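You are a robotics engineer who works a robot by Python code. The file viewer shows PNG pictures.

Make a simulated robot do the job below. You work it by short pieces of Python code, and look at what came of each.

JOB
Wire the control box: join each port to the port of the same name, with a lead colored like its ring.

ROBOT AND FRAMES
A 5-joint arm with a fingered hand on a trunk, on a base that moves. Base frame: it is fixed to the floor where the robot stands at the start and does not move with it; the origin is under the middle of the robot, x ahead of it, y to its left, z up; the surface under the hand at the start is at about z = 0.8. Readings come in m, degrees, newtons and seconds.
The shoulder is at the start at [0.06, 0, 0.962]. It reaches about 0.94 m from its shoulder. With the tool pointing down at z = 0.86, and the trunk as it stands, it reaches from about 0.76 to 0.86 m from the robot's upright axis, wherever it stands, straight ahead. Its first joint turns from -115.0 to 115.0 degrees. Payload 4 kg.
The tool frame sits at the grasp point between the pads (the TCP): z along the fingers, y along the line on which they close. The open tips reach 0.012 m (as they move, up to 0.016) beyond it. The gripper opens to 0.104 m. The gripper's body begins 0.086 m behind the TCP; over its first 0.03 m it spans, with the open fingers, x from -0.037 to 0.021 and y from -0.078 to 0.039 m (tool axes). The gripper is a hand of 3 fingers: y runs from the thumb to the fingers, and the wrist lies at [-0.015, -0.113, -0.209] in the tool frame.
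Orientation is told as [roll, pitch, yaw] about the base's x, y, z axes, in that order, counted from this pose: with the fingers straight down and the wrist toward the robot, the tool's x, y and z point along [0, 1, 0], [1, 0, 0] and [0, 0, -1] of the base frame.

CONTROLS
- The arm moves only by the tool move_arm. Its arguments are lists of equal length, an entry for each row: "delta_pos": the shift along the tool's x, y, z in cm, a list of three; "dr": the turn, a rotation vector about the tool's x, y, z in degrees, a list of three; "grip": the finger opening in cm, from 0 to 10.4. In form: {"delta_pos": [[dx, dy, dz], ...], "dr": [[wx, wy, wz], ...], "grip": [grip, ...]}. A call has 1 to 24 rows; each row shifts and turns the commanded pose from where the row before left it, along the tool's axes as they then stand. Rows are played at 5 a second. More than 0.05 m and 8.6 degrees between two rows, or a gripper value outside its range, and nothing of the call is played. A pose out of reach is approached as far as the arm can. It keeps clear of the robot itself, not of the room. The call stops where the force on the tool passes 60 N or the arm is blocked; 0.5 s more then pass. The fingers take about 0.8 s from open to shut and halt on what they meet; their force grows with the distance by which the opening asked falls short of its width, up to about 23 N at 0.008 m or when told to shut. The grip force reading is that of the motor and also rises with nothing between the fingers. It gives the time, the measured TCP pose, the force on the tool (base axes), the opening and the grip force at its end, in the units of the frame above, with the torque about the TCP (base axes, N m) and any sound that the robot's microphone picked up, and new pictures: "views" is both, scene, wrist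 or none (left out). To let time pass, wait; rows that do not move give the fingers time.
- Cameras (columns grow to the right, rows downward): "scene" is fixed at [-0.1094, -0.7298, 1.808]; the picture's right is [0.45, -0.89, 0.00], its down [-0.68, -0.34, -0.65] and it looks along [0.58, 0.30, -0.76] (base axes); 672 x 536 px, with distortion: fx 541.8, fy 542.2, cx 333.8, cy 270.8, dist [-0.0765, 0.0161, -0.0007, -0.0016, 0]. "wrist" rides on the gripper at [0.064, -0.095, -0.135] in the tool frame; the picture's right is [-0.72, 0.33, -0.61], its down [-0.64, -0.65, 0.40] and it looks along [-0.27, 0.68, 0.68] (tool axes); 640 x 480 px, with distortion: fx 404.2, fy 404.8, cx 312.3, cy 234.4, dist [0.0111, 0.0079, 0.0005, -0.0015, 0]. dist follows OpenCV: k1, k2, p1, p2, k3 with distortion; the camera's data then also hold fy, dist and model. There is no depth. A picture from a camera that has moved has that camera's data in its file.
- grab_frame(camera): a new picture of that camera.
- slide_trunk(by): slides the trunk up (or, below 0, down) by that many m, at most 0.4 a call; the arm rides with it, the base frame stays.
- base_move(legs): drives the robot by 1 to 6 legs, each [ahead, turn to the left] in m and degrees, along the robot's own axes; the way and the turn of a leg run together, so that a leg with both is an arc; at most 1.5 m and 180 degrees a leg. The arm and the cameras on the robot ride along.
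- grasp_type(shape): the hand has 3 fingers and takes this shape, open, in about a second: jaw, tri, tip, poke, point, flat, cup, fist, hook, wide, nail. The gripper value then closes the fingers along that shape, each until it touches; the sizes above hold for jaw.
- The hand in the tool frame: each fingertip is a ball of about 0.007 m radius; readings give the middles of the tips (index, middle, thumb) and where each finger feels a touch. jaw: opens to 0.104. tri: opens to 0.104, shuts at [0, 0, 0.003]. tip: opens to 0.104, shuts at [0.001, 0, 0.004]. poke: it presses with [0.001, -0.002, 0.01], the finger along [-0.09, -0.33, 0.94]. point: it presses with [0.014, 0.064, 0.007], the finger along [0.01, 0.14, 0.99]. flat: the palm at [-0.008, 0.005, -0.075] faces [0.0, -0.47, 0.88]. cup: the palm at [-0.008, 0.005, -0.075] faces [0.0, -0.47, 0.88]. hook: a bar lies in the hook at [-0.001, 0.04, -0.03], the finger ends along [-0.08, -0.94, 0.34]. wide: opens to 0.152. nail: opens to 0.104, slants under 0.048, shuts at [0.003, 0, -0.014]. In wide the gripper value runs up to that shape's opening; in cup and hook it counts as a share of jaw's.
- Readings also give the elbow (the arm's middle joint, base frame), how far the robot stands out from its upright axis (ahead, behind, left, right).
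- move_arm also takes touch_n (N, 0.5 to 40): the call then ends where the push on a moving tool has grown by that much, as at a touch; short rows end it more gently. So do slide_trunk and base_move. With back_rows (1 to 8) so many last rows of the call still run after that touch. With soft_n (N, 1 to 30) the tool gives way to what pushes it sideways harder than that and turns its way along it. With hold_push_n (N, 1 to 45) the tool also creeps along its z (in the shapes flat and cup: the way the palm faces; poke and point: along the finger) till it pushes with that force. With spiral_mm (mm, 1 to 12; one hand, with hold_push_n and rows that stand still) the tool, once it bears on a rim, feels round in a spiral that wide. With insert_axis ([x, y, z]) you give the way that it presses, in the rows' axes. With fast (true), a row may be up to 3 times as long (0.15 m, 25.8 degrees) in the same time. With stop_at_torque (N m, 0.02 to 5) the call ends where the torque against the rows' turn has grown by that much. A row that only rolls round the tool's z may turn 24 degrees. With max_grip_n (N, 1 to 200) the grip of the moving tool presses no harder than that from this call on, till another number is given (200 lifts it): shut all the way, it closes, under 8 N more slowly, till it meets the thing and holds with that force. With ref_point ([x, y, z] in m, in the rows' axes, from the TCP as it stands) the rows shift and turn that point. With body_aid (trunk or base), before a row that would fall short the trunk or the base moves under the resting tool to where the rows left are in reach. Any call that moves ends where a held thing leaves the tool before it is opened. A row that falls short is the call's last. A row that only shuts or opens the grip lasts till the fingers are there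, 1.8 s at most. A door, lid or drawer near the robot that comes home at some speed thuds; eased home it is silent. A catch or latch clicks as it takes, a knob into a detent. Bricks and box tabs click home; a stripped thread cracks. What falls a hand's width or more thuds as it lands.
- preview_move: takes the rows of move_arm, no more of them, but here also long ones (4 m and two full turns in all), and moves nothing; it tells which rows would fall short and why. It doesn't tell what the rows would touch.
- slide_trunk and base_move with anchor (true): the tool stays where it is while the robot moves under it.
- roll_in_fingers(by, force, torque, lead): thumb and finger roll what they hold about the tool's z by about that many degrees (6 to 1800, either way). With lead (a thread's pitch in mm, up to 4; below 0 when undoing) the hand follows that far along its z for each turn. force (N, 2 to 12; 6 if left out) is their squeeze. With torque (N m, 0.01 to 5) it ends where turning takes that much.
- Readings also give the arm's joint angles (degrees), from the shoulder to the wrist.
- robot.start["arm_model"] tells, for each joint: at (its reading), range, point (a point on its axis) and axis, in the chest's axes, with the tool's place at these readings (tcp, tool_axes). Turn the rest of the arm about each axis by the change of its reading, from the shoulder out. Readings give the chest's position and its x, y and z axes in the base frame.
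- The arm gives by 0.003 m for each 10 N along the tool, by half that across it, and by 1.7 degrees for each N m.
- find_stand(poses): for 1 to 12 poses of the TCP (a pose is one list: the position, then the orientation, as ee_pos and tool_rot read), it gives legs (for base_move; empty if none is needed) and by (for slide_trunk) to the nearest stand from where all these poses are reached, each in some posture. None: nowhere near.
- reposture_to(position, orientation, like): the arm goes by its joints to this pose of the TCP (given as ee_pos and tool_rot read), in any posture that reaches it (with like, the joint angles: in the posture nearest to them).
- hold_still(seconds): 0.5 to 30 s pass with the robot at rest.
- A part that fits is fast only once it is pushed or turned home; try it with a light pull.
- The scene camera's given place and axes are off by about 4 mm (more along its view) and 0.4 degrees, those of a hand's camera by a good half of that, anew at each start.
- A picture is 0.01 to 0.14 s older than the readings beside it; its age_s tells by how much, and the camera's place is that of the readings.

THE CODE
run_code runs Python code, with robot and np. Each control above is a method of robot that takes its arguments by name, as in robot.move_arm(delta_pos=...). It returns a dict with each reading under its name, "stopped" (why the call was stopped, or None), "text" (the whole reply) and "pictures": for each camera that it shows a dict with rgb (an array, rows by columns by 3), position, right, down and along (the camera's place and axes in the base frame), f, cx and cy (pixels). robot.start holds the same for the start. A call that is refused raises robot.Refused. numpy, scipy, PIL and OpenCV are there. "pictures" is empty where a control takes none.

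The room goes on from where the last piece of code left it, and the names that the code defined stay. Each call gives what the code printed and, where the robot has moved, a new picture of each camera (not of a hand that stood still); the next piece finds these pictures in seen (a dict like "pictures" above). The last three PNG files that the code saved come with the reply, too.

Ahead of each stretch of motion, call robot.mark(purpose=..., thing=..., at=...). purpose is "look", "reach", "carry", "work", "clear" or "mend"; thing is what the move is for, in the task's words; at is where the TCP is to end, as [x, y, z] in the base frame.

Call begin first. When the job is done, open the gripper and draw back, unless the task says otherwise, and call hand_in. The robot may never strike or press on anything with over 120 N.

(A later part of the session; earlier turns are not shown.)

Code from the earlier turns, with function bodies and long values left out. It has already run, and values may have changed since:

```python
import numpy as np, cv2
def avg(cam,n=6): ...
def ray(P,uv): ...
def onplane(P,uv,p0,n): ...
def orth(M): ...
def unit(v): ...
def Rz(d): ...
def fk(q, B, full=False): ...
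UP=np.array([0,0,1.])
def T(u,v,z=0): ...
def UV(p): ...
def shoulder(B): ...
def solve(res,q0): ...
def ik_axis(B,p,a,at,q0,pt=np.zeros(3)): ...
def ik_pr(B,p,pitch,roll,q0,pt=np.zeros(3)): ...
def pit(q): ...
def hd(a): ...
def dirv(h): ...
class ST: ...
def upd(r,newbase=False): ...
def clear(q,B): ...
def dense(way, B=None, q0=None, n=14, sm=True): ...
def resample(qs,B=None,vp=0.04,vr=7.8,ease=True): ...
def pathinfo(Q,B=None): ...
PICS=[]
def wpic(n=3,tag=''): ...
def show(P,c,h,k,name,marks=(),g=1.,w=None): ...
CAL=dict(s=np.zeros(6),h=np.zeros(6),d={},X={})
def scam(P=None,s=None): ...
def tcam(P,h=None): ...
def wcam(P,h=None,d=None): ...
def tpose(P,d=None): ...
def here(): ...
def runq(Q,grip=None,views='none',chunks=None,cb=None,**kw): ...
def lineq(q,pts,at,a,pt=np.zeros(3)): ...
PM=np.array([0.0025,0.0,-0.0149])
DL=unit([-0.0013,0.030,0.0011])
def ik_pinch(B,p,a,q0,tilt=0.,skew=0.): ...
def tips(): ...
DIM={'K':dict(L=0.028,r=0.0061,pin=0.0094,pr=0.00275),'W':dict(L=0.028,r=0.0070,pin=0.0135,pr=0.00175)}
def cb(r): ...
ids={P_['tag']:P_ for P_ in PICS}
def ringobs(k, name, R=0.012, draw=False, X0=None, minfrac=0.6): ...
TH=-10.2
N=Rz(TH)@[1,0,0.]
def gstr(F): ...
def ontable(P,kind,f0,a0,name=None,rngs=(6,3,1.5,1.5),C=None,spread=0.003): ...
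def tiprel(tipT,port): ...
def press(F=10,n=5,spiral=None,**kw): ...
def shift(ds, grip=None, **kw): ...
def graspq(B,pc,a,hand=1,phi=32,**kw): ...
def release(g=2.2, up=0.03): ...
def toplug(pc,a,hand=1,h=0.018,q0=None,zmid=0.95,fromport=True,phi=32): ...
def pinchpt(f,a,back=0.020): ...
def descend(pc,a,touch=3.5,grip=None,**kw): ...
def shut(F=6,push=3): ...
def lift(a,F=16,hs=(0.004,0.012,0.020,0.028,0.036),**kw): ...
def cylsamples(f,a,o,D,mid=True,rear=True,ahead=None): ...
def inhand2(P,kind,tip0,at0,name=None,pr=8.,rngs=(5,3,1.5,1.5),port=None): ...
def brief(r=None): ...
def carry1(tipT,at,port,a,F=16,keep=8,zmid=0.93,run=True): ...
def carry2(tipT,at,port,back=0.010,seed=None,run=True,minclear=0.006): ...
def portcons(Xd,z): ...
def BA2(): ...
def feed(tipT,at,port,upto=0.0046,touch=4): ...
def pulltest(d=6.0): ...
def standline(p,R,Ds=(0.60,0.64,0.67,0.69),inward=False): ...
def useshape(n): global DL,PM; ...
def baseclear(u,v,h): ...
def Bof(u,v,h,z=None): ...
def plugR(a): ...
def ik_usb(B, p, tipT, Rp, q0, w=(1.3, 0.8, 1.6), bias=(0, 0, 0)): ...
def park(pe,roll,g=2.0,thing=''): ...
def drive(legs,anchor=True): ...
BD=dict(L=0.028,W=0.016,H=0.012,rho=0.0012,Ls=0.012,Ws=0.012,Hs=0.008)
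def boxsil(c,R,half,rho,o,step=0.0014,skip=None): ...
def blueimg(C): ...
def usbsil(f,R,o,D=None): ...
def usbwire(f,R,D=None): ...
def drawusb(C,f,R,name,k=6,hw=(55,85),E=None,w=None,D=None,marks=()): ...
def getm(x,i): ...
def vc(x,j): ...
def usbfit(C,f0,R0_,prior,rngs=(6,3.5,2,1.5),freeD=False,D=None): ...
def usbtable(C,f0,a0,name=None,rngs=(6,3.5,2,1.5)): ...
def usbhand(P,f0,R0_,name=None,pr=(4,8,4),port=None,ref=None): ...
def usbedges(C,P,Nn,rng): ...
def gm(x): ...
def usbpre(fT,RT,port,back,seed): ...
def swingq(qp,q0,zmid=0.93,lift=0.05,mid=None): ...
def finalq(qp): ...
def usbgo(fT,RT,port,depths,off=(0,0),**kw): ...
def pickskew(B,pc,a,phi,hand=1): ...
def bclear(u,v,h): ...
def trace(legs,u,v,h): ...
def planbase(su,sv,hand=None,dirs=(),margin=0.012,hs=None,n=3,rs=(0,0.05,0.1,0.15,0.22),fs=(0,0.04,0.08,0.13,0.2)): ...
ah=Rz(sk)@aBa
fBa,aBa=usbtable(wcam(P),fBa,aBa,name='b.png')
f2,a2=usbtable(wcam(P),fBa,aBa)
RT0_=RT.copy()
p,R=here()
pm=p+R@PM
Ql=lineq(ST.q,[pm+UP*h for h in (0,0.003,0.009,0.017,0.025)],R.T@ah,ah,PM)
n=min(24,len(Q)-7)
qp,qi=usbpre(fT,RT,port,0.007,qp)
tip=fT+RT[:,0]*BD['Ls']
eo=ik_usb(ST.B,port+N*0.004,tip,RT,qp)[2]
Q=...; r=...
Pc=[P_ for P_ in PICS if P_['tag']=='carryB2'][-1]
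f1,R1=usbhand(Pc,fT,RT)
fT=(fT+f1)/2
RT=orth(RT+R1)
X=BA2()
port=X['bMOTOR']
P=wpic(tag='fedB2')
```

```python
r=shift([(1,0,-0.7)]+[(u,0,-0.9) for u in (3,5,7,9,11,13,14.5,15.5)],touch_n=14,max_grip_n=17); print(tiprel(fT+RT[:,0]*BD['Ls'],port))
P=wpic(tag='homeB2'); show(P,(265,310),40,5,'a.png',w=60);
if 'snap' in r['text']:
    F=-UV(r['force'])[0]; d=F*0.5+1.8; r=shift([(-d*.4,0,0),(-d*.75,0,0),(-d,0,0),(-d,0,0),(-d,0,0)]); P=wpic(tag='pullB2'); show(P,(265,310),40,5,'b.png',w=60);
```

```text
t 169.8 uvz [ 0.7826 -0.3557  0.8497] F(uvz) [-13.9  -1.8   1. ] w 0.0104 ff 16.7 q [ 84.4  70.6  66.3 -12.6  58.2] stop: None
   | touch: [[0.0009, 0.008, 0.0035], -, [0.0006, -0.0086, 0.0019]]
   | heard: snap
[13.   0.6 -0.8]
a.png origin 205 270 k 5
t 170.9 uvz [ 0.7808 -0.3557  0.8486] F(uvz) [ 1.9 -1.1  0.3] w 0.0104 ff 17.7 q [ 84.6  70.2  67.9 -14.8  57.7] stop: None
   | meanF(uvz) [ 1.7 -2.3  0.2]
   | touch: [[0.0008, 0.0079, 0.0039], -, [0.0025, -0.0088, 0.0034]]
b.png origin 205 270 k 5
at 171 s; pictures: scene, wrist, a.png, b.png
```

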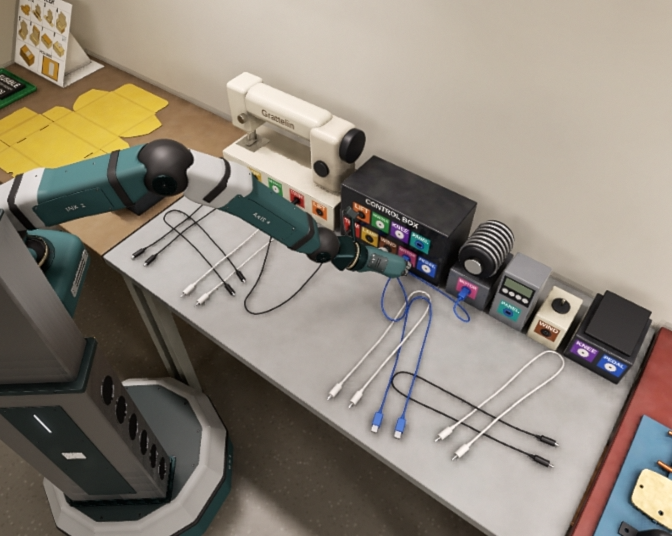

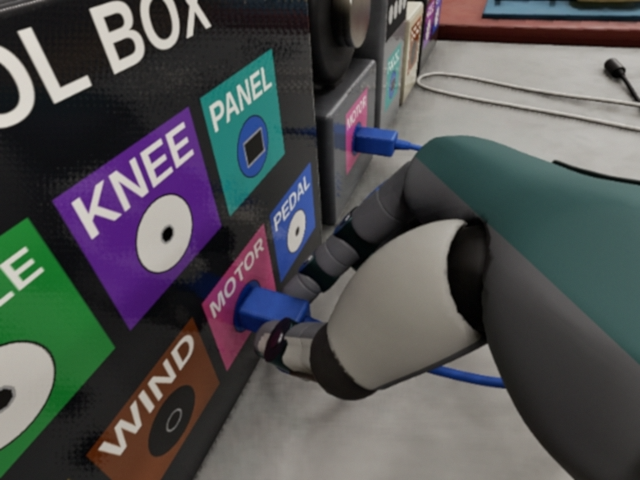

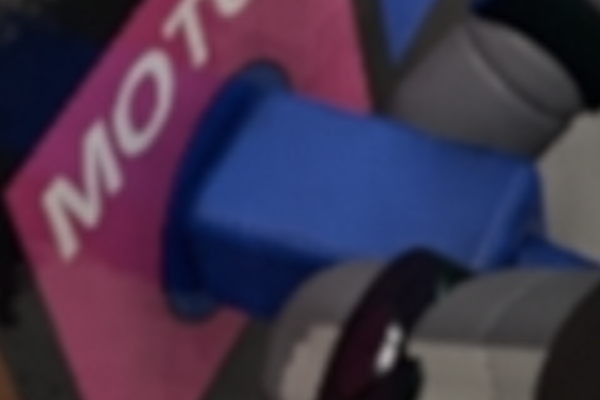

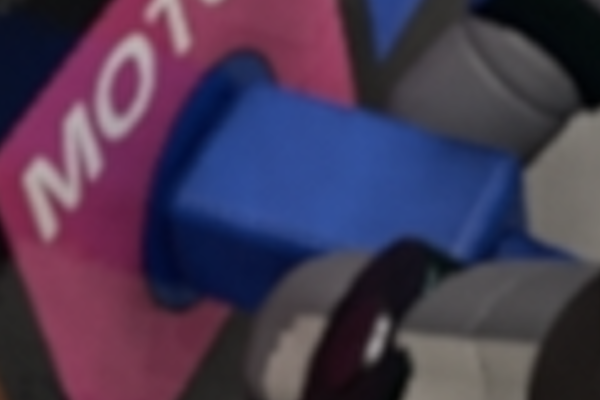

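```python
Pf=ids['firm']; C=tcam(Pf)
def onray(uv,c,L):
    d=ray(C,uv); o=C['position']; b=(c-o)@d; h2=L*L-(np.linalg.norm(c-o)**2-b*b); h=np.sqrt(max(h2,0)); return (o+d*(b-h)).round(4),(o+d*(b+h)).round(4)
print('iDIP',onray((333,254),np.array([0.004,0.009,-0.013]),0.021))
print('iPIP',onray((374,212),np.array([0.004,0.030,-0.016]),0.027))
print('tDIP',onray((282,374),np.array([0.003,-0.013,-0.0155]),0.021))
print('tMCP',onray((357,408),np.array([0.0038,-0.034,-0.018]),0.030))
for uv in ((374,212),(430,175),(357,408),(465,270)): print(uv,onplane(C,uv,[0.004,0,0],np.array([1.,0,0])).round(4))
S=avg('scene',6); Cs=scam(S); PL={}
for n_,kind in (('K1a','K'),('K1b','K'),('K2a','K'),('K2b','K'),('W1a','W'),('W1b','W'),('W2a','W'),('W2b','W')):
    f,a=ontable(None,kind,X[n_+'.f'],X[n_+'.f']-X[n_+'.r'],C=Cs,rngs=(1.5,1.2,1),spread=0.001); PL[n_]=(f,a); print('  ',n_,UV(f)[:2].round(3),'hd table %.1f'%((hd(a)-TH)%360))
Pz=[P_ for P_ in PICS if P_['tag']=='gripB2'][-1]
for n_,kind in (('K1a','K'),('K1b','K'),('W1a','W'),('W1b','W')): ontable(Pz,kind,*PL[n_],rngs=(3,2,1.5),spread=0.002)
```

```text
iDIP (array([ 0.0101,  0.0098, -0.0331]), array([-0.0001,  0.0296, -0.0133]))
iPIP (array([ 0.0052,  0.0338, -0.0427]), array([-0.0033,  0.0525, -0.0291]))
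tDIP (array([ 0.0029, -0.0338, -0.0185]), array([-0.0061, -0.0249, -0.0008]))
tMCP (array([-0.0112, -0.0408, -0.0431]), array([-0.025 , -0.0312, -0.0259]))
(374, 212) [ 0.004   0.0364 -0.0408]
(430, 175) [ 0.004   0.0384 -0.069 ]
(357, 408) [ 0.004  -0.0515 -0.062 ]
(465, 270) [ 0.004  -0.0198 -0.0882]
ontable front [0.4579 0.1284 0.8068] moved [-1.6 -0.4] hd 162.8 pitch -1.5 good ['44/44', '15/15', '4/4'] score 59.7
   K1a [0.428 0.207] hd table 173.0
ontable front [0.4529 0.084  0.8068] moved [-2.  -1.3] hd 172.5 pitch -1.2 good ['44/44', '15/15', '4/4'] score 57.2
   K1b [0.431 0.163] hd table 182.7
ontable front [ 0.4736 -0.1594  0.8068] moved [-0.8  0.1] hd -116.4 pitch 1.8 good ['44/44', '13/15', '4/4'] score 56.1
   K2a [ 0.494 -0.073] hd table 253.8
ontable front [ 0.5183 -0.1602  0.8068] moved [-1.4 -0.3] hd -120.4 pitch -0.7 good ['44/44', '14/15', '2/4'] score 55.3
   K2b [ 0.538 -0.066] hd table 249.8
ontable front [ 0.4214 -0.0582  0.8077] moved [0.3 1.2] hd 171.8 pitch -1.1 good ['44/44', '12/15', '6/6'] score 52.7
   W1a [0.425 0.017] hd table 182.0
ontable front [ 0.414  -0.1043  0.8077] moved [ 0.1 -0.2] hd 169.0 pitch -1.8 good ['44/44', '15/15', '5/6'] score 51.6
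   W1b [ 0.426 -0.029] hd table 179.2
ontable front [ 0.3438 -0.4877  0.8077] moved [-0.5 -0.4] hd 169.4 pitch -1.0 good ['44/44', '12/15', '6/6'] score 53.9
   W2a [ 0.425 -0.419] hd table 179.6
ontable front [ 0.3477 -0.5338  0.8077] moved [-0.4 -0.4] hd 171.6 pitch 0.1 good ['44/44', '8/15', '6/6'] score 49.8
   W2b [ 0.437 -0.464] hd table 181.8
ontable front [0.4596 0.1314 0.8068] moved [1.7 3. ] hd 169.6 pitch -0.7 good ['43/44', '15/15', '4/4'] score 54.1
ontable front [0.4542 0.0771 0.8067] moved [ 1.3 -6.9] hd 177.6 pitch 0.7 good ['43/44', '15/15', '0/4'] score 53.1
ontable front [ 0.4227 -0.0628  0.8077] moved [ 1.3 -4.6] hd 175.2 pitch 0.0 good ['42/44', '11/15', '0/6'] score 48.0
ontable front [ 0.4141 -0.1022  0.8076] moved [0.1 2.2] hd 165.4 pitch -1.6 good ['44/44', '12/15', '4/6'] score 50.3
at 171 s; pictures: none, as the robot has not moved
```

```python
lib=r'''
def fingers(shape='nail',op=0.):
    if shape=='nail':
        I=[(0.004,0.009+op,-0.013,.007),(0.002,0.030+op,-0.015,.008),(0.004,0.036+op*.8,-0.041,.009),(0.004,0.03,-0.083,.011)]
        Tm=[(0.003,-0.013-op,-0.0155,.007),(0.003,-0.034-op,-0.0185,.009),(0,-0.046-op*.7,-0.052,.013),(0,-0.03,-0.095,.018)]
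    else:
        I=[(0.001,0.011+op,0.004,.007),(0.001,0.020+op,-0.015,.008),(0.004,0.031+op*.8,-0.040,.009),(0.004,0.03,-0.083,.011)]
        Tm=[(0.0,-0.015-op,0.003,.007),(0.001,-0.026-op,-0.016,.009),(0,-0.042-op*.7,-0.048,.013),(0,-0.03,-0.095,.018)]
    M=[(-0.009,-0.003,-0.052,.007),(-0.009,0.004,-0.031,.008),(-0.011,0.03,-0.044,.009),(-0.012,0.025,-0.085,.011)]
    out=[]
    for nm,ch in (('i',I),('t',Tm),('m',M)):
        ch=np.array(ch)
        for i in range(3):
            for t in (0,.33,.66): out.append((nm+str(i),ch[i]*(1-t)+ch[i+1]*t))
    out+=[('body',np.array([-0.008,y,-0.10,.028])) for y in (-0.05,-0.02,0.01)]+[('cam',np.array([0.064,-0.095,-0.135,.022]))]
    return out
DONE={'bTRIM':'K','dTRIM':'K','bMOTOR':'B','dMOTOR':'B'}
def plugclear(q,B=None,shape='nail',op=0.,skip=None):
    P,R=fk(q,ST.B if B is None else B); best=(9,'','')
    for nm,s_ in fingers(shape,op):
        c=P+R@s_[:3]
        for n,k in DONE.items():
            if n==skip: continue
            u,v,z=UV(c-CAL['X'][n]); rr={'K':.0062,'W':.007,'B':.0088}[k]
            d=min(np.hypot(max(-0.028-u,0),max(np.hypot(v,z)-rr,0)),np.hypot(max(-0.045-u,0),max(np.hypot(v,z)-.0033,0)))-s_[3]
            if d<best[0]: best=(round(d,4),nm,n)
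        d=UV(CAL['X']['bTRIM']-c)[0]-s_[3]
        if nm[0] in 'itm' and nm[1]!='0' and d<best[0]: best=(round(d,4),nm,'face')
    return best
def inscheck(B,port,ln,hand=1,skew=0):
    at=unit([hand*np.cos(np.radians(ln)),np.sin(np.radians(skew)),np.sin(np.radians(ln))]); tip=PM+at*0.027
    q,e=ik_axis(B,port+N*0.013,N,at,[B[3]-hd(port-shoulder(B)),60,70,20,70*hand],tip)
    return 'e %.1f q %s tilt %.0f clr %.3f plugs %s / %s'%(e,q.round(),-np.degrees(np.arcsin(fk(q,B)[1][2,1])),clear(q,B)[0],plugclear(q,B),plugclear(q,B,op=0.006)[0])
'''
open('lib22.py','w').write(lib); exec(lib)
useshape('nail')
PL['K1a']=(np.array([0.4587,0.129,0.8068]),dirv(165)); PL['K1b']=(np.array([0.4535,0.084,0.8068]),dirv(174))
for su,sv in [(0.14,0.50),(0.14,0.54),(0.17,0.52),(0.17,0.56),(0.2,0.56),(0.2,0.52)]:
    B=Bof(su-0.06,sv,0); o=[]
    for n_ in ('K1a','K1b'):
        f,a=PL[n_]
        for phi in (32,38):
            q,e,sk=pickskew(B,pinchpt(f,a),a,phi); o.append('%s/%d sk %.0f e%.0f q6 %.0f'%(n_,phi,sk,e,q[3]))
    print(su,sv,o,inscheck(B,X['dLAMP'],30))
for su,sv in [(0.095,-0.2),(0.095,-0.05),(0.095,0.05),(0.14,0.15),(0.18,0.2)]:
    print(su,sv,inscheck(Bof(su-0.06,sv,0),X['bLAMP'],30))
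```

```text
0.14 0.5 ['K1a/32 sk 21 e0 q6 90', 'K1a/38 sk 17 e0 q6 95', 'K1b/32 sk 8 e0 q6 97', 'K1b/38 sk 4 e0 q6 103'] e 0.0 q [32. 69. 60. 23. 74.] tilt 25 clr 0.019 plugs (np.float64(0.007), 't1', 'face') / 0.007
0.14 0.54 ['K1a/32 sk 17 e0 q6 96', 'K1a/38 sk 13 e0 q6 102', 'K1b/32 sk 5 e0 q6 105', 'K1b/38 sk 1 e0 q6 114'] e 0.0 q [34. 73. 51. 27. 71.] tilt 24 clr 0.019 plugs (np.float64(0.007), 't1', 'face') / 0.007
0.17 0.52 ['K1a/32 sk 16 e0 q6 89', 'K1a/38 sk 12 e0 q6 94', 'K1b/32 sk 4 e0 q6 96', 'K1b/38 sk -0 e0 q6 102'] e 0.0 q [34. 66. 66. 19. 71.] tilt 24 clr 0.019 plugs (np.float64(0.007), 't1', 'face') / 0.007
0.17 0.56 ['K1a/32 sk 12 e0 q6 95', 'K1a/38 sk 9 e0 q6 101', 'K1b/32 sk 0 e0 q6 104', 'K1b/38 sk -3 e0 q6 113'] e 0.0 q [37. 70. 59. 22. 68.] tilt 22 clr 0.019 plugs (np.float64(0.007), 't1', 'face') / 0.007
0.2 0.56 ['K1a/32 sk 9 e0 q6 91', 'K1a/38 sk 6 e0 q6 96', 'K1b/32 sk -3 e0 q6 99', 'K1b/38 sk -6 e0 q6 106'] e 0.0 q [38. 65. 68. 16. 67.] tilt 21 clr 0.019 plugs (np.float64(0.007), 't1', 'face') / 0.007
0.2 0.52 ['K1a/32 sk 13 e0 q6 85', 'K1a/38 sk 9 e0 q6 90', 'K1b/32 sk 1 e0 q6 92', 'K1b/38 sk -3 e0 q6 97'] e 0.0 q [36. 62. 75. 14. 70.] tilt 23 clr 0.019 plugs (np.float64(0.007), 't1', 'face') / 0.007
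0.095 -0.2 e 0.0 q [  6.  61.  76.  19. 103.] tilt 39 clr 0.018 plugs (np.float64(0.0064), 't1', 'face') / 0.0064
0.095 -0.05 e 0.0 q [18. 65. 67. 23. 89.] tilt 33 clr 0.018 plugs (np.float64(0.0064), 't1', 'face') / 0.0064
0.095 0.05 e 0.0 q [25. 71. 54. 28. 81.] tilt 29 clr 0.018 plugs (np.float64(0.0064), 't1', 'face') / 0.0064
0.14 0.15 e 0.0 q [34. 72. 53. 26. 72.] tilt 24 clr 0.016 plugs (np.float64(0.0064), 't1', 'face') / 0.0064
0.18 0.2 e 0.0 q [39. 70. 57. 22. 66.] tilt 21 clr 0.014 plugs (np.float64(0.0064), 't1', 'face') / 0.0064
at 171 s; pictures: none, as the robot has not moved
```

```python
pe=T(0.55,0.12,0.96)
print('anchored'); L1=planbase(0.17,0.56,hand=pe,dirs=(-52,-35),n=4,rs=(0,0.05,0.07,0.1,0.15))
print('free'); L2=planbase(0.17,0.56,dirs=(-52,-35),n=3,rs=(0,0.05,0.07,0.1,0.15))
```

```text
anchored
  base cost 306 hd 52 clear 0.013 [[-0.15, 0.0], [0.0, 62.685], [0.51, -51.085]] [0.133 0.513]
  base cost 406 hd -52 clear 0.012 [[-0.07, 0.0], [0.0, -132.544], [-0.556, 0.0], [0.0, 40.143], [0.04, 0.0]] [0.133 0.607]
  base cost 408 hd -48 clear 0.015 [[-0.07, 0.0], [0.0, -132.006], [-0.551, 0.0], [0.0, 43.605], [0.04, 0.0]] [0.13  0.605]
  base cost 410 hd -44 clear 0.017 [[-0.07, 0.0], [0.0, -131.494], [-0.546, 0.0], [0.0, 47.093], [0.04, 0.0]] [0.127 0.602]
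free
  base cost 287 hd 40 clear 0.013 [[-0.15, 0.0], [0.0, 38.368], [0.5, 0.0], [0.0, -38.769]] [0.124 0.521]
  base cost 288 hd 52 clear 0.013 [[-0.1, 0.0], [0.0, 43.632], [0.42, 0.0], [0.0, -32.032], [0.04, 0.0]] [0.133 0.513]
  base cost 291 hd 52 clear 0.012 [[-0.05, 0.0], [0.0, 52.687], [0.354, 0.0], [0.0, -41.087], [0.08, 0.0]] [0.133 0.513]
at 171 s; pictures: none, as the robot has not moved
```

```python
useshape('tip')
P=park(pe,-30,g=2.7,thing="blue lead's plug in the control box's MOTOR port")
useshape('nail'); f,a=PL['K1a']
robot.mark(purpose="reach",thing="black lead for LAMP, first plug",at=pinchpt(f,a).tolist())
r=drive(L1[3])
```

```text
rows 19 min clear 0.076 part 6 row 0 qmin [ 47.  20.  78. -16. -30.] qmax [ 87.  62. 121.  39.  55.]
t 175.9 uvz [0.5477 0.1192 0.9646] F(uvz) [-0.1 -0.5 -0.4] w 0.0275 ff 0.1 q [ 47.4  19.3 121.3  39.3 -30.4] stop: None
t 215.5 uvz [0.547  0.1196 0.9632] F(uvz) [ 0.2  0.2 -0.9] w 0.0275 ff 0.1 q [  1.8  46.5  74.3  59.5 -70.6] stop: None
centre [0.14  0.599 1.141] hd -45.4 shoulder [0.182 0.556 1.141]
at 216 s; pictures: scene, wrist
```

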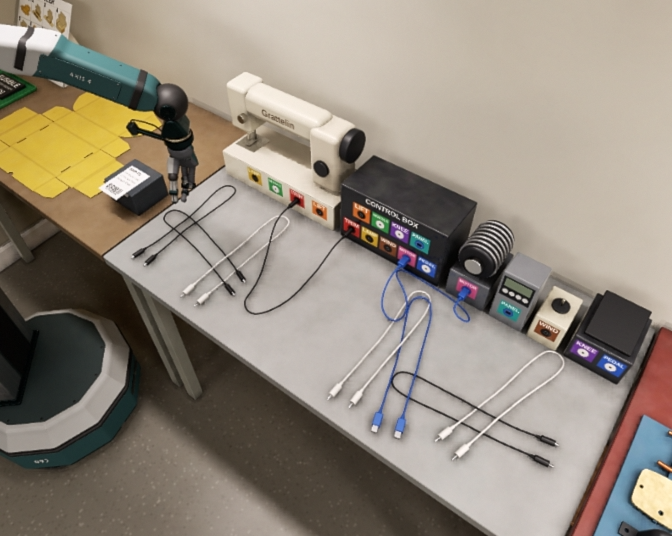

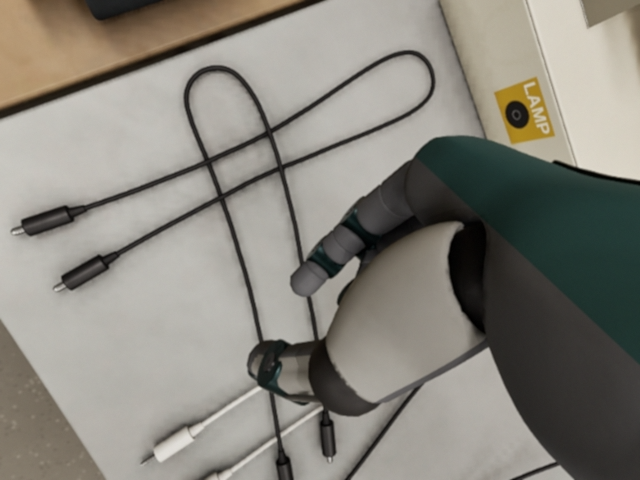

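```python
P=wpic(tag='parkK1'); print(ringobs(P['id'],'dLAMP'))
for n_ in ('K1a','K1b'): PL[n_]=ontable(P,'K',*PL[n_],rngs=(5,3,1.5),spread=0.002)
f,a=PL['K1a']; lf=np.cross(a,UP); print('gap at rear',((f-a*0.024)-PL['K1b'][0])@np.cross(PL['K1b'][1],UP))
r=upd(robot.grasp_type(shape='nail')); ST.grip=10.4
q,e,sk=pickskew(ST.B,pinchpt(f,a),a,34); ah=Rz(sk)@a; print(sk,e,q.round())
TT=np.array([0,-0.0345,0.003])   # straight thumb tip at 54 mm opening
def sweepq(th,ah,q,h=0.0105):
    out=[]
    for p_ in th:
        qq,_=ik_pinch(ST.B,p_,ah,q); R_=fk(qq,ST.B)[1]
        qq,e=ik_axis(ST.B,p_,ah,fk(q,ST.B)[1].T@ah,qq,TT); out.append(qq)
    return np.array(out)
t0_=f-a*0.021-lf*0.0195; t0_[2]=0.8112
Qs=sweepq([t0_+UP*0.012,t0_]+[t0_+lf*d for d in (0.006,0.012,0.017,0.021)],ah,q); print([fk(x,ST.B)[1][2,1].round(3) for x in Qs])
ph=fk(Qs[0],ST.B)[0]; qh=Qs[0]
Q=resample(dense([(ph+UP*0.07,pit(qh)-5,qh[4]+8),(ph,pit(qh),qh[4])])); pathinfo(Q)
r=runq(Q,grip=5.4); brief(); print(r['fingertips'],(tips()[2]-t0_)*1000)
P=wpic(tag='sweep0'); PL['K1a']=ontable(P,'K',*PL['K1a'],name='a.png',rngs=(4,2.5,1.5),spread=0.002)
```

```text
('dLAMP', [0.6, 2.7], np.float64(1.0), np.float64(-0.19))
ontable front [0.4591 0.1297 0.8067] moved [0.4 0.7] hd 164.7 pitch -1.1 good ['44/44', '15/15', '4/4'] score 57.7
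ontable front [0.4543 0.0851 0.8067] moved [0.8 1.1] hd 175.0 pitch -0.2 good ['44/44', '15/15', '4/4'] score 58.8
gap at rear 0.04059753898358703
10.68735601607733 2.2420791830439506e-13 [   3.   76.   61.   94. -134.]
[np.float64(-0.006), np.float64(-0.006), np.float64(-0.026), np.float64(-0.045), np.float64(-0.061), np.float64(-0.073)]
rows 12 min clear 0.044 part 6 row 11 qmin [   1.   47.   70.   62. -131.] qmax [  2.  68.  77.  90. -74.]
t 219.7 uvz [0.4457 0.22   0.8248] F(uvz) [ 0.2  0.3 -0.1] w 0.0539 ff 0.0 q [   1.5   68.7   69.6   90.3 -131.5] stop: None
[[-0.0001, 0.0344, -0.0096], [-0.0085, -0.0034, -0.0467], [0.0002, -0.0335, -0.0107]] [ 6.9564 -1.548  22.6308]
ontable front [0.4592 0.1288 0.8067] moved [ 0.  -0.9] hd 165.1 pitch 0.1 good ['32/44', '15/15', '2/4'] score 45.7
a.png origin [180 292] k 5
at 220 s; pictures: scene, wrist, a.png
```

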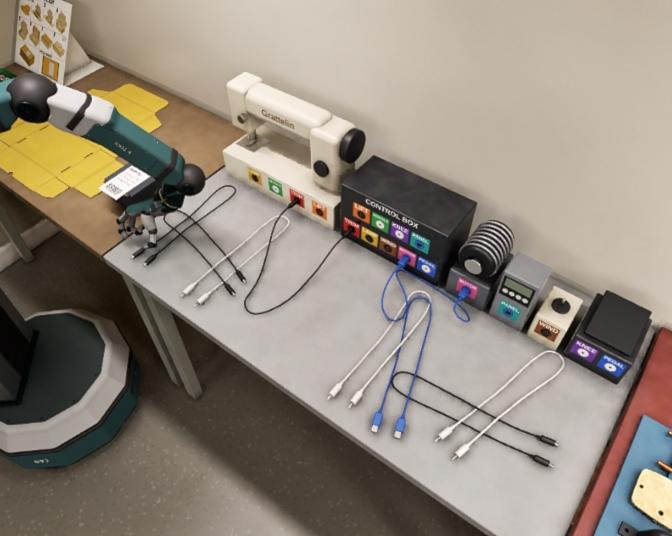

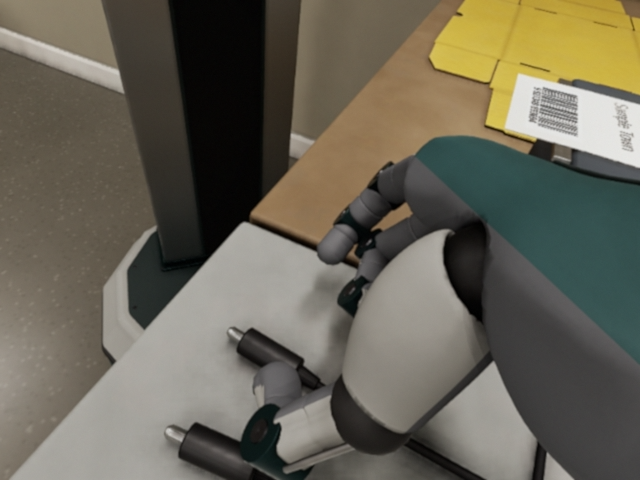

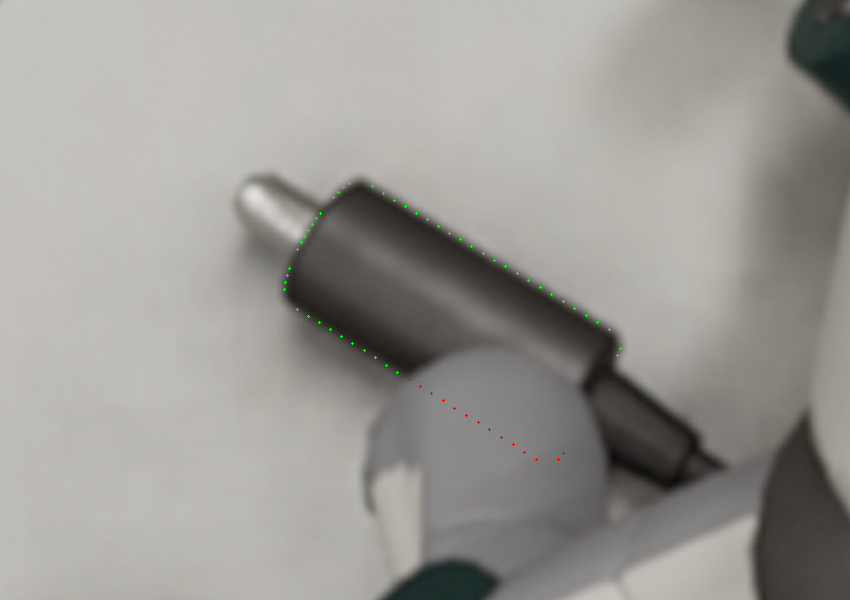

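```python
f,a=PL['K1a']; lf=np.cross(a,UP)
def thumbq(p_,TT,ah,q,tilt=4.,phi=34):
    def res(q):
        P,R=fk(q,ST.B); return np.r_[(P+R@TT-p_)*1000,((R@DL)[2]-np.sin(np.radians(tilt)))*100,(R[:,2]@ah-np.sin(np.radians(phi)))*100]
    return solve(res,q)[0]
TT=np.array([0,-0.0475,0.002]); t0_=f-a*0.021-lf*0.020; t0_[2]=0.8112
q1=thumbq(t0_+UP*0.011,TT,ah,ST.q)
Q=resample(np.array([ST.q,q1]),vp=0.008,vr=3); r=runq(Q,grip=8.0); brief(); print(r['fingertips'],(tips()[2]-t0_)*1000,tips()[0])
TT=np.array(r['fingertips'][2])
if TT[2]>-0.002:
    Q=np.array([thumbq(p_,TT,ah,ST.q) for p_ in [t0_+UP*0.005,t0_]+[t0_+lf*d for d in (0.005,0.010,0.015,0.019,0.021)]])
    r=runq(Q,touch_n=4); brief(); print((tips()[2]-t0_)*1000)
    P=wpic(tag='sweep1'); PL['K1a']=ontable(P,'K',f+lf*0.008,Rz(8)@a,name='a.png',rngs=(6,3,1.5,1.5),spread=0.004)
```

```text
t 220.9 uvz [0.4407 0.2352 0.8306] F(uvz) [-0.7 -0.   0.3] w 0.0797 ff 0.1 q [   0.8   69.8   69.2   94.9 -137.5] stop: None
[[0.0004, 0.0463, 0.004], [-0.0085, -0.0034, -0.0467], [0.0006, -0.0482, 0.003]] [-0.4578  1.7186 11.3641] [0.4723 0.1997 0.8331]
t 222.7 uvz [0.4426 0.2543 0.8202] F(uvz) [ 0.2 -0.6  0. ] w 0.0804 ff 0.0 q [  -1.3   69.4   72.5   92.1 -137. ] stop: None
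[ 6.5608 19.3951  1.859 ]
ontable front [0.4631 0.1435 0.8068] moved [1.9 7. ] hd 162.6 pitch -0.7 good ['30/44', '15/15', '0/4'] score 41.6
a.png origin [156 324] k 5
at 224 s; pictures: scene, wrist, a.png
```

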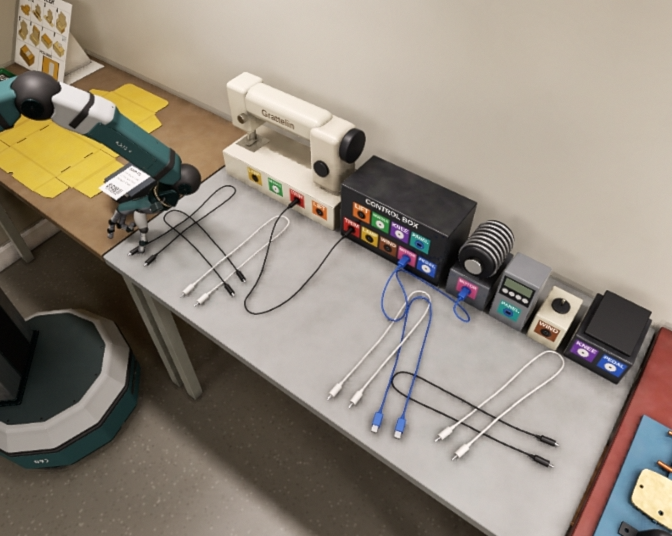

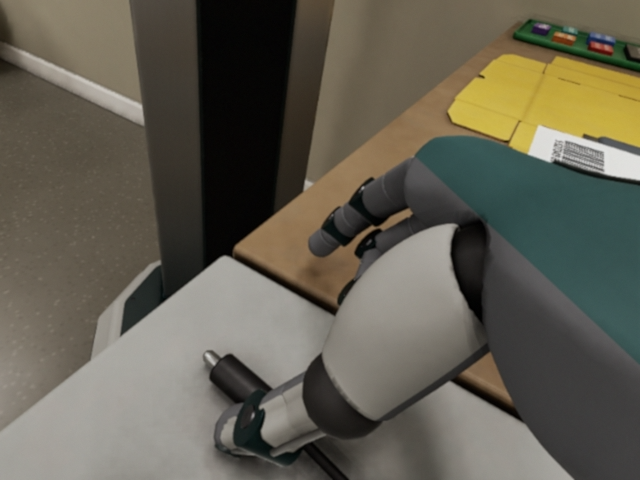

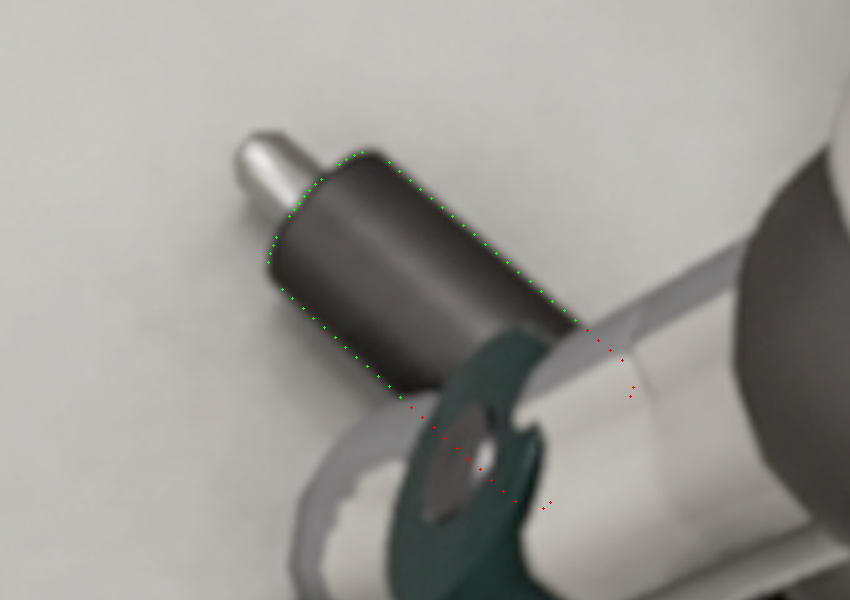

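```python
f,a=PL['K1a']; pc=pinchpt(f,a)
q,e,sk=pickskew(ST.B,pc,a,37); ah=Rz(sk)@a; print(sk,e,q.round())
p,R=here(); qh,_=ik_pinch(ST.B,pc+UP*0.016,ah,q); ph=fk(qh,ST.B)[0]; q0=ST.q
Q=np.array([ik_pr(ST.B,p*(1-w)+ph*w+UP*dz,pit(q0)*(1-w)+pit(qh)*w,q0[4]*(1-w)+qh[4]*w,q0)[0] for w,dz in ((0.03,0.007),(0.15,0.014),(0.4,0.014),(0.7,0.009),(0.92,0.003),(1,0))])
r=runq(Q,grip=[8,8,6.5,4.5,3,2.2]); brief(); P=wpic(tag='pregrasp')
f,a=PL['K1a']=ontable(P,'K',f,a,name='b.png',rngs=(4,2.5,1.5),spread=0.002); pc=pinchpt(f,a)
h=descend(pc,ah)
if h<0.0025:
    shut(); P=wpic(tag='grip'); p,R=here(); at=R.T@Rz(sk/2)@a; tip0=R.T@(f+a*DIM['K']['pin']-p)
    tipT,at2=inhand2(P,'K',tip0,at,name='a.png')
```

```text
12.28549655495388 1.7886320127446536e-13 [   2.   76.   62.   95. -131.]
t 225.3 uvz [0.4437 0.2206 0.8108] F(uvz) [-0.1  0.1  0.1] w 0.0314 ff 0.1 q [   1.8   74.4   63.1   95.4 -131.4] stop: None
ontable front [0.4621 0.1406 0.8067] moved [-1.  -2.9] hd 161.6 pitch -0.5 good ['32/44', '15/15', '2/4'] score 42.7
b.png origin [201 258] k 5
t 227.7 uvz [0.4418 0.22   0.7961] F(uvz) [-0.8 -0.3  1.9] w 0.0219 ff 0.1 q [   2.    75.9   62.2   94.3 -131.8] stop: stopped in row 9: the force on the tool changed by as much as was asked
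   | touch: [-, -, [-0.0012, -0.0202, -0.0063]]
tips-pc mm [[0.2, 21.5, 1.3], [-1.7, -15.8, 0.7]] lean 36.3
t 229.7 uvz [0.4423 0.2188 0.7946] F(uvz) [ 0.4 -0.1  3.6] w 0.0092 ff 6.1 q [   2.    76.2   61.9   94.3 -131.9] stop: None
   | meanF(uvz) [ 0.2 -0.4  3.2]
   | touch: [[0.0048, 0.0068, -0.0109], -, [0.001, -0.0085, -0.0139]]
[[0.4807, 0.147, 0.8089], [0.4806, 0.1224, 0.8088]]
inhand lean 25.0 skew 6.1 ahead 18.3 off [-0.5  0.1  1.1] tip [ 0.0275  0.002  -0.0027] good ['3/23', '10/15', '2/4'] score 10.8
a.png origin [189 226] k 5
at 230 s; pictures: scene, wrist, b.png, a.png
```

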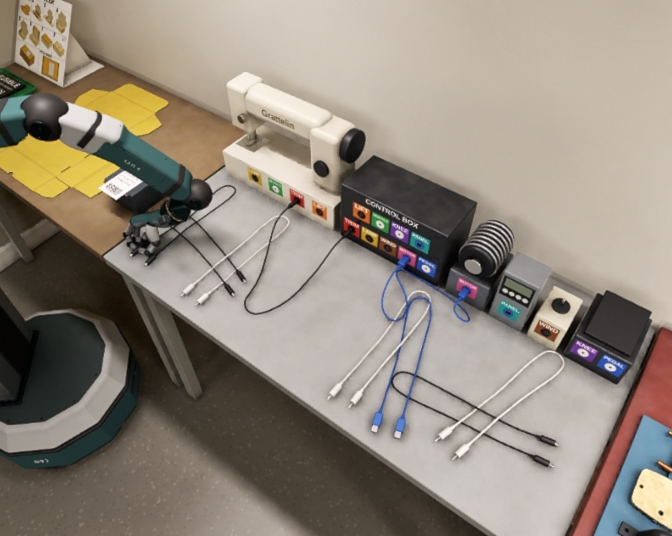

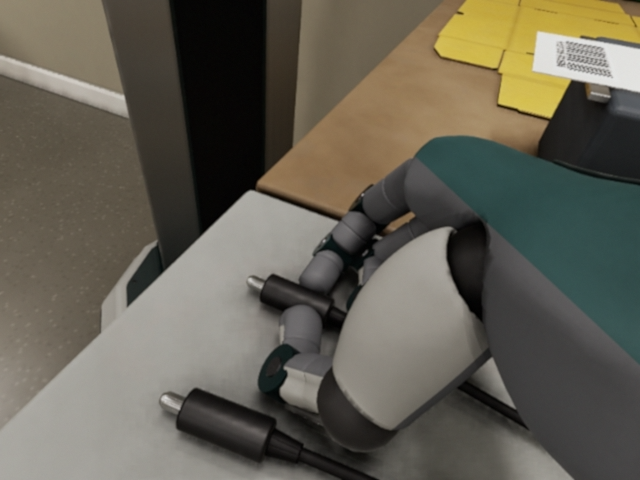

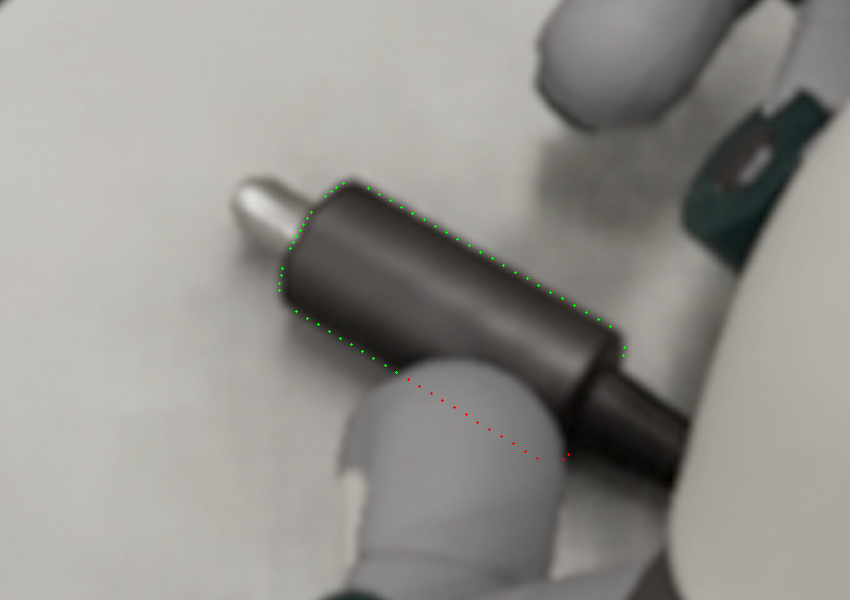

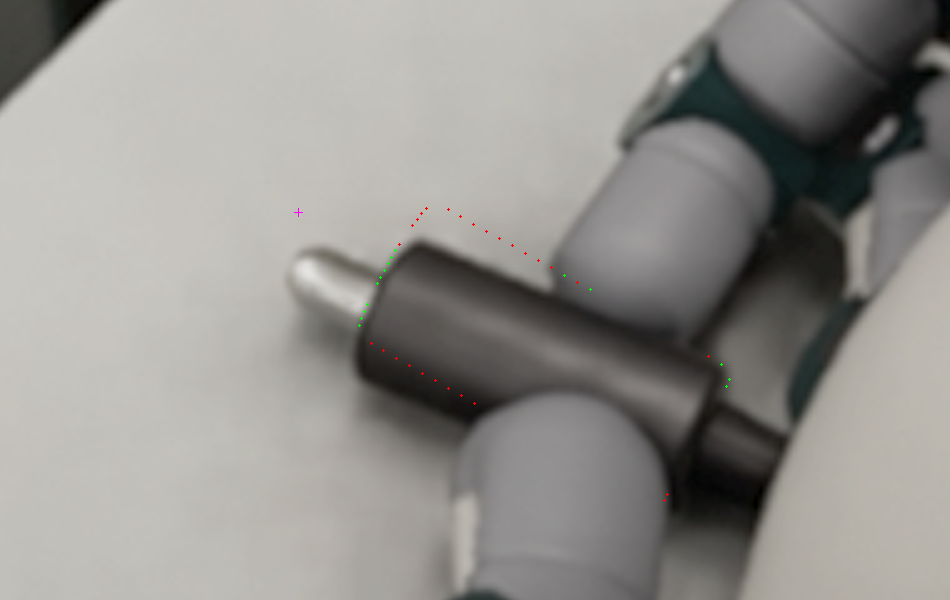

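```python
lib=r'''
import io,contextlib
def quiet(fn,*a,**k):
    b=io.StringIO()
    with contextlib.redirect_stdout(b): r=fn(*a,**k)
    return r
def inhand0(P,kind,f,a,ah,name=None):
    p,R=tpose(P); ft=np.array(P['r']['fingertips']); mid=(ft[0]+ft[2])/2; best=None
    for w in ((0,0.5,1) if abs(hd(a)-hd(ah))%360>3 else (0,)):
        at=R.T@unit(a*w+ah*(1-w)); ahead=(f-(p+R@mid))@a
        t,a_=quiet(inhand2,P,kind,mid+R.T@(-UP*0.001)+at*(ahead+DIM[kind]['pin']),at)
        if best is None or ST.score>best[0]: best=(ST.score,t,a_)
    return inhand2(P,kind,best[1],best[2],name=name,rngs=(2.5,1.5,1.5))
def addrings(P,names=None):
    o=[ringobs(P['id'],n_) for n_ in (names or [n_ for n_ in CAL['X'] if n_[0] in 'bd' and n_ not in DONE])]
    print('rings',[(x[0],x[1],float(x[2])) for x in o if x is not None])
def carry(kind,pname,tipT,at2,a,F=16,zmid=0.93):
    port=CAL['X'][pname]
    Qrest=carry1(tipT,at2,port,a,F=F,zmid=zmid)
    P=wpic(tag='carry'); tipT,at2=inhand2(P,kind,tipT,at2); addrings(P)
    if not ST.r['stopped'] and ST.score>18 and carry2(tipT,at2,port,back=0.008,seed=Qrest[-1]):
        P=wpic(tag='pre'); addrings(P); port=BA2()[pname]; tipT,at2=inhand2(P,kind,tipT,at2,name='a.png',port=port)
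    else: print('CARRY NOT FINISHED')
    return tipT,at2
'''
open('lib23.py','w').write(lib); exec(lib)
tipT,at2=inhand0(P,'K',f,a,ah,name='b.png')
if ST.score>20:
    robot.mark(purpose="carry",thing="black lead's first plug to the sewing machine's LAMP port",at=(X['dLAMP']-N*0.04).tolist())
    tipT,at2=carry('K','dLAMP',tipT,at2,ah); X=CAL['X']
```

```text
inhand lean 36.3 skew 5.6 ahead 18.7 off [-1.8  0.2  2.5] tip [0.0238 0.0019 0.0036] good ['20/23', '15/15', '2/4'] score 30.5
b.png origin [188 232] k 5
pre [-7. 62. 80. -5. 62.] err 0.0 0.0 clear at home (np.float64(0.0174342099130065), 6) y [ 0.1  -0.97 -0.21]
rows 29 min clear 0.043 part 6 row 28 qmin [  -7.   46.   66.   -6. -131.] qmax [ 2. 70. 93. 96. 62.]
t 235.0 uvz [0.6253 0.159  0.8992] F(uvz) [-1.4  0.2  0. ] w 0.0058 ff 7.4 q [-1.6 46.2 87.3 28.7 10.1] stop: None
   | touch: [[0.004, 0.004, -0.01], -, [0.0026, -0.008, -0.0137]]
inhand lean 29.7 skew 1.3 ahead 18.3 off [-1.5 -0.6  2.7] tip [ 0.026  -0.0021  0.0025] good ['22/23', '12/15', '4/4'] score 33.5
rings [('bLAMP', [0.3, 2.4], 0.57), ('bWIND', [0.3, -1.0], 0.45), ('dLIFT', [2.5, 0.8], 1.0), ('dLAMP', [3.8, 0.4], 1.0), ('dNEEDLE', [3.0, 0.6], 1.0)]
pre [-7. 64. 70. 14. 65.] err 0.0 0.0 clear at home (np.float64(0.01522127959712873), 6) y [ 0.02 -0.94 -0.35]
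rows 9 min clear 0.041 part 6 row 8 qmin [-7. 47. 70. 14. 15.] qmax [-2. 64. 87. 27. 65.]
t 237.3 uvz [0.7704 0.1357 0.8344] F(uvz) [ 0.   0.3 -0.4] w 0.0051 ff 7.2 q [-6.8 64.  70.4 13.9 64.7] stop: None
   | touch: [[0.0024, 0.0041, -0.0099], -, [0.0025, -0.0083, -0.012]]
rings [('dLAMP', [1.0, 0.2], 1.0), ('dNEEDLE', [0.9, 0.4], 0.9)]
inhand lean 31.1 skew 3.1 ahead 18.0 off [-1.8 -0.5  3. ] tip [ 0.0255 -0.001   0.0032] good ['22/24', '15/15', '3/4'] score 37.3
   tip-port [-6.8 -0.1 -1.2] axis off (v,z deg) [-1.2 -1.9]
a.png origin [185 237] k 5
at 237 s; pictures: scene, wrist, b.png, a.png
```

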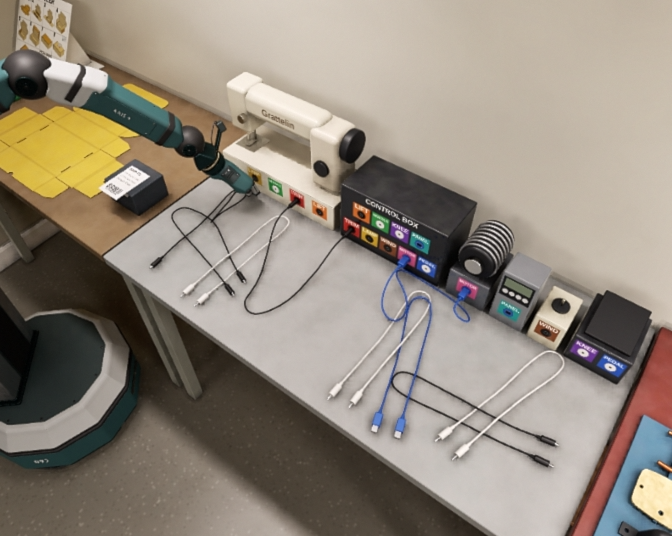

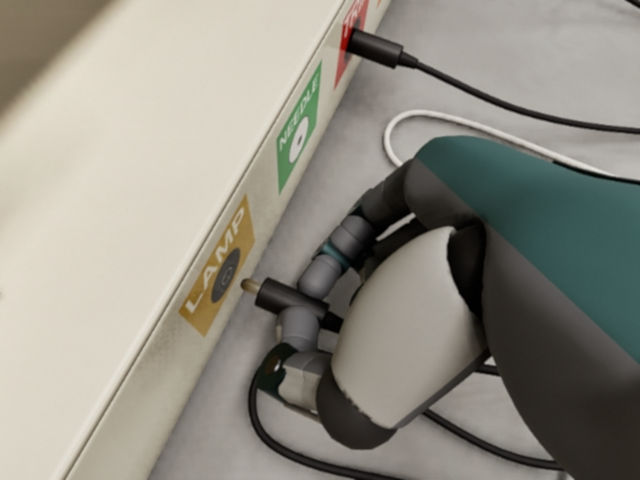

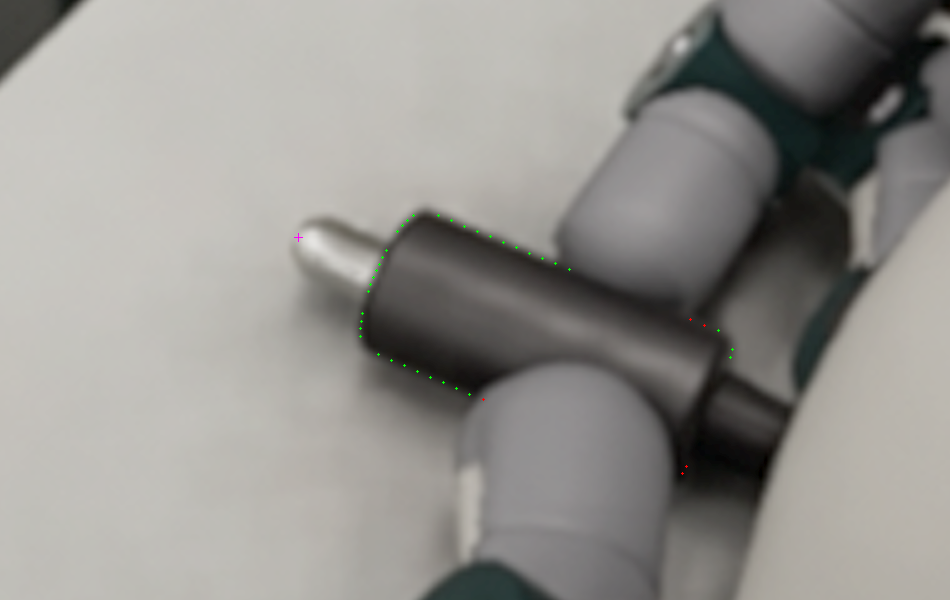

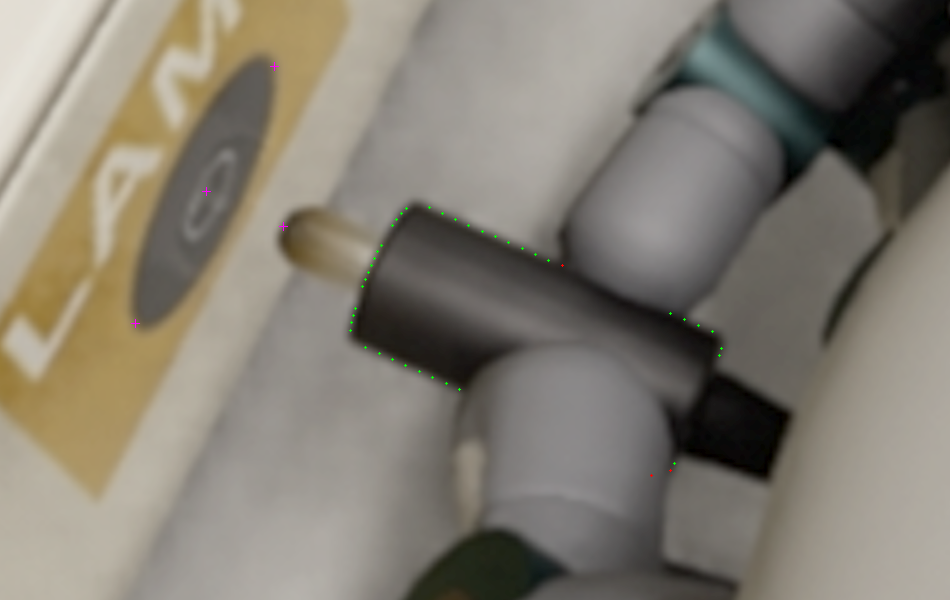

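```python
lib=r'''
def shift(ds,grip=None,**kw):
    p,R=here(); at_=R.T@N; Q=lineq(ST.q,[p+T(*np.array(d)/1000) for d in ds],at_,N)
    r=runq(Q,grip=grip,**kw); brief(); return r
def home(kind,pname,tipT,at2,extra=6.):
    port=CAL['X'][pname]; e=tiprel(tipT,port); tot=DIM[kind]['pin']*1000-e[0]+extra; dv,dz=np.clip(-e[1:],-2,2)*0.8
    us=list(np.arange(3,tot-1.4,2.))+[tot-1.2,tot]
    r=shift([(1,dv*.7,dz*.7)]+[(u,dv,dz) for u in us],touch_n=14); print('tip-port',tiprel(tipT,port))
    snap='snap' in r['text']
    if snap:
        F=max(0,-UV(r['force'])[0]); d=F*0.5+2.2; r=shift([(-d*.4,0,0),(-d*.75,0,0),(-d,0,0),(-d,0,0),(-d,0,0)]); DONE[pname]=kind
    P=wpic(tag='home'); show(P,(280,295),45,5,'a.png',w=65,g=.7); return snap
def insert(kind,pname,tipT,at2,thing,mind=1.0):
    port=CAL['X'][pname]
    robot.mark(purpose="work",thing=thing,at=(port-N*0.015).tolist())
    r=feed(tipT,at2,port+UP*0.0005)
    P=wpic(tag='fed'); t3,a3=inhand2(P,kind,tipT,at2,name='b.png',port=port); e=tiprel(t3,port)
    if e[0]>mind and np.hypot(*e[1:])<2.2: return home(kind,pname,tipT,at2)
    print('NOT ENTERED?'); return False
'''
open('lib24.py','w').write(lib); exec(lib)
insert('K','dLAMP',tipT,at2,"black lead's first plug into the sewing machine's LAMP port")
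```

```text
t 240.0 uvz [0.7801 0.1316 0.8322] F(uvz) [-3.2 -4.8 -2.6] w 0.005 ff 15.6 q [-7.1 64.8 70.  10.8 63.6] stop: stopped in row 8: the force on the tool changed by as much as was asked
   | touch: [[0.0088, 0.0035, -0.0081], -, [0.0041, -0.0082, -0.0111]]
tip-port (if not slid) [ 1.7 -2.2 -3.4]
inhand lean 29.4 skew -3.9 ahead 17.5 off [-1.4 -0.4  2.4] tip [ 0.0265 -0.0036  0.0025] good ['20/24', '15/15', '3/4'] score 34.8
   tip-port [2.3 0.2 0.1] axis off (v,z deg) [6.1 3.5]
b.png origin [184 237] k 5
t 242.0 uvz [0.793  0.1331 0.8373] F(uvz) [-5.8 -5.5 -0.3] w 0.0057 ff 16.1 q [-7.9 66.2 66.4 13.5 64.5] stop: None
   | touch: [[0.005, 0.0034, -0.0084], -, [0.0009, -0.0086, -0.0064]]
tip-port [14.5 -0.9  2.2]
a.png origin 215 250 k 5
at 242 s; pictures: scene, wrist, b.png, a.png
```

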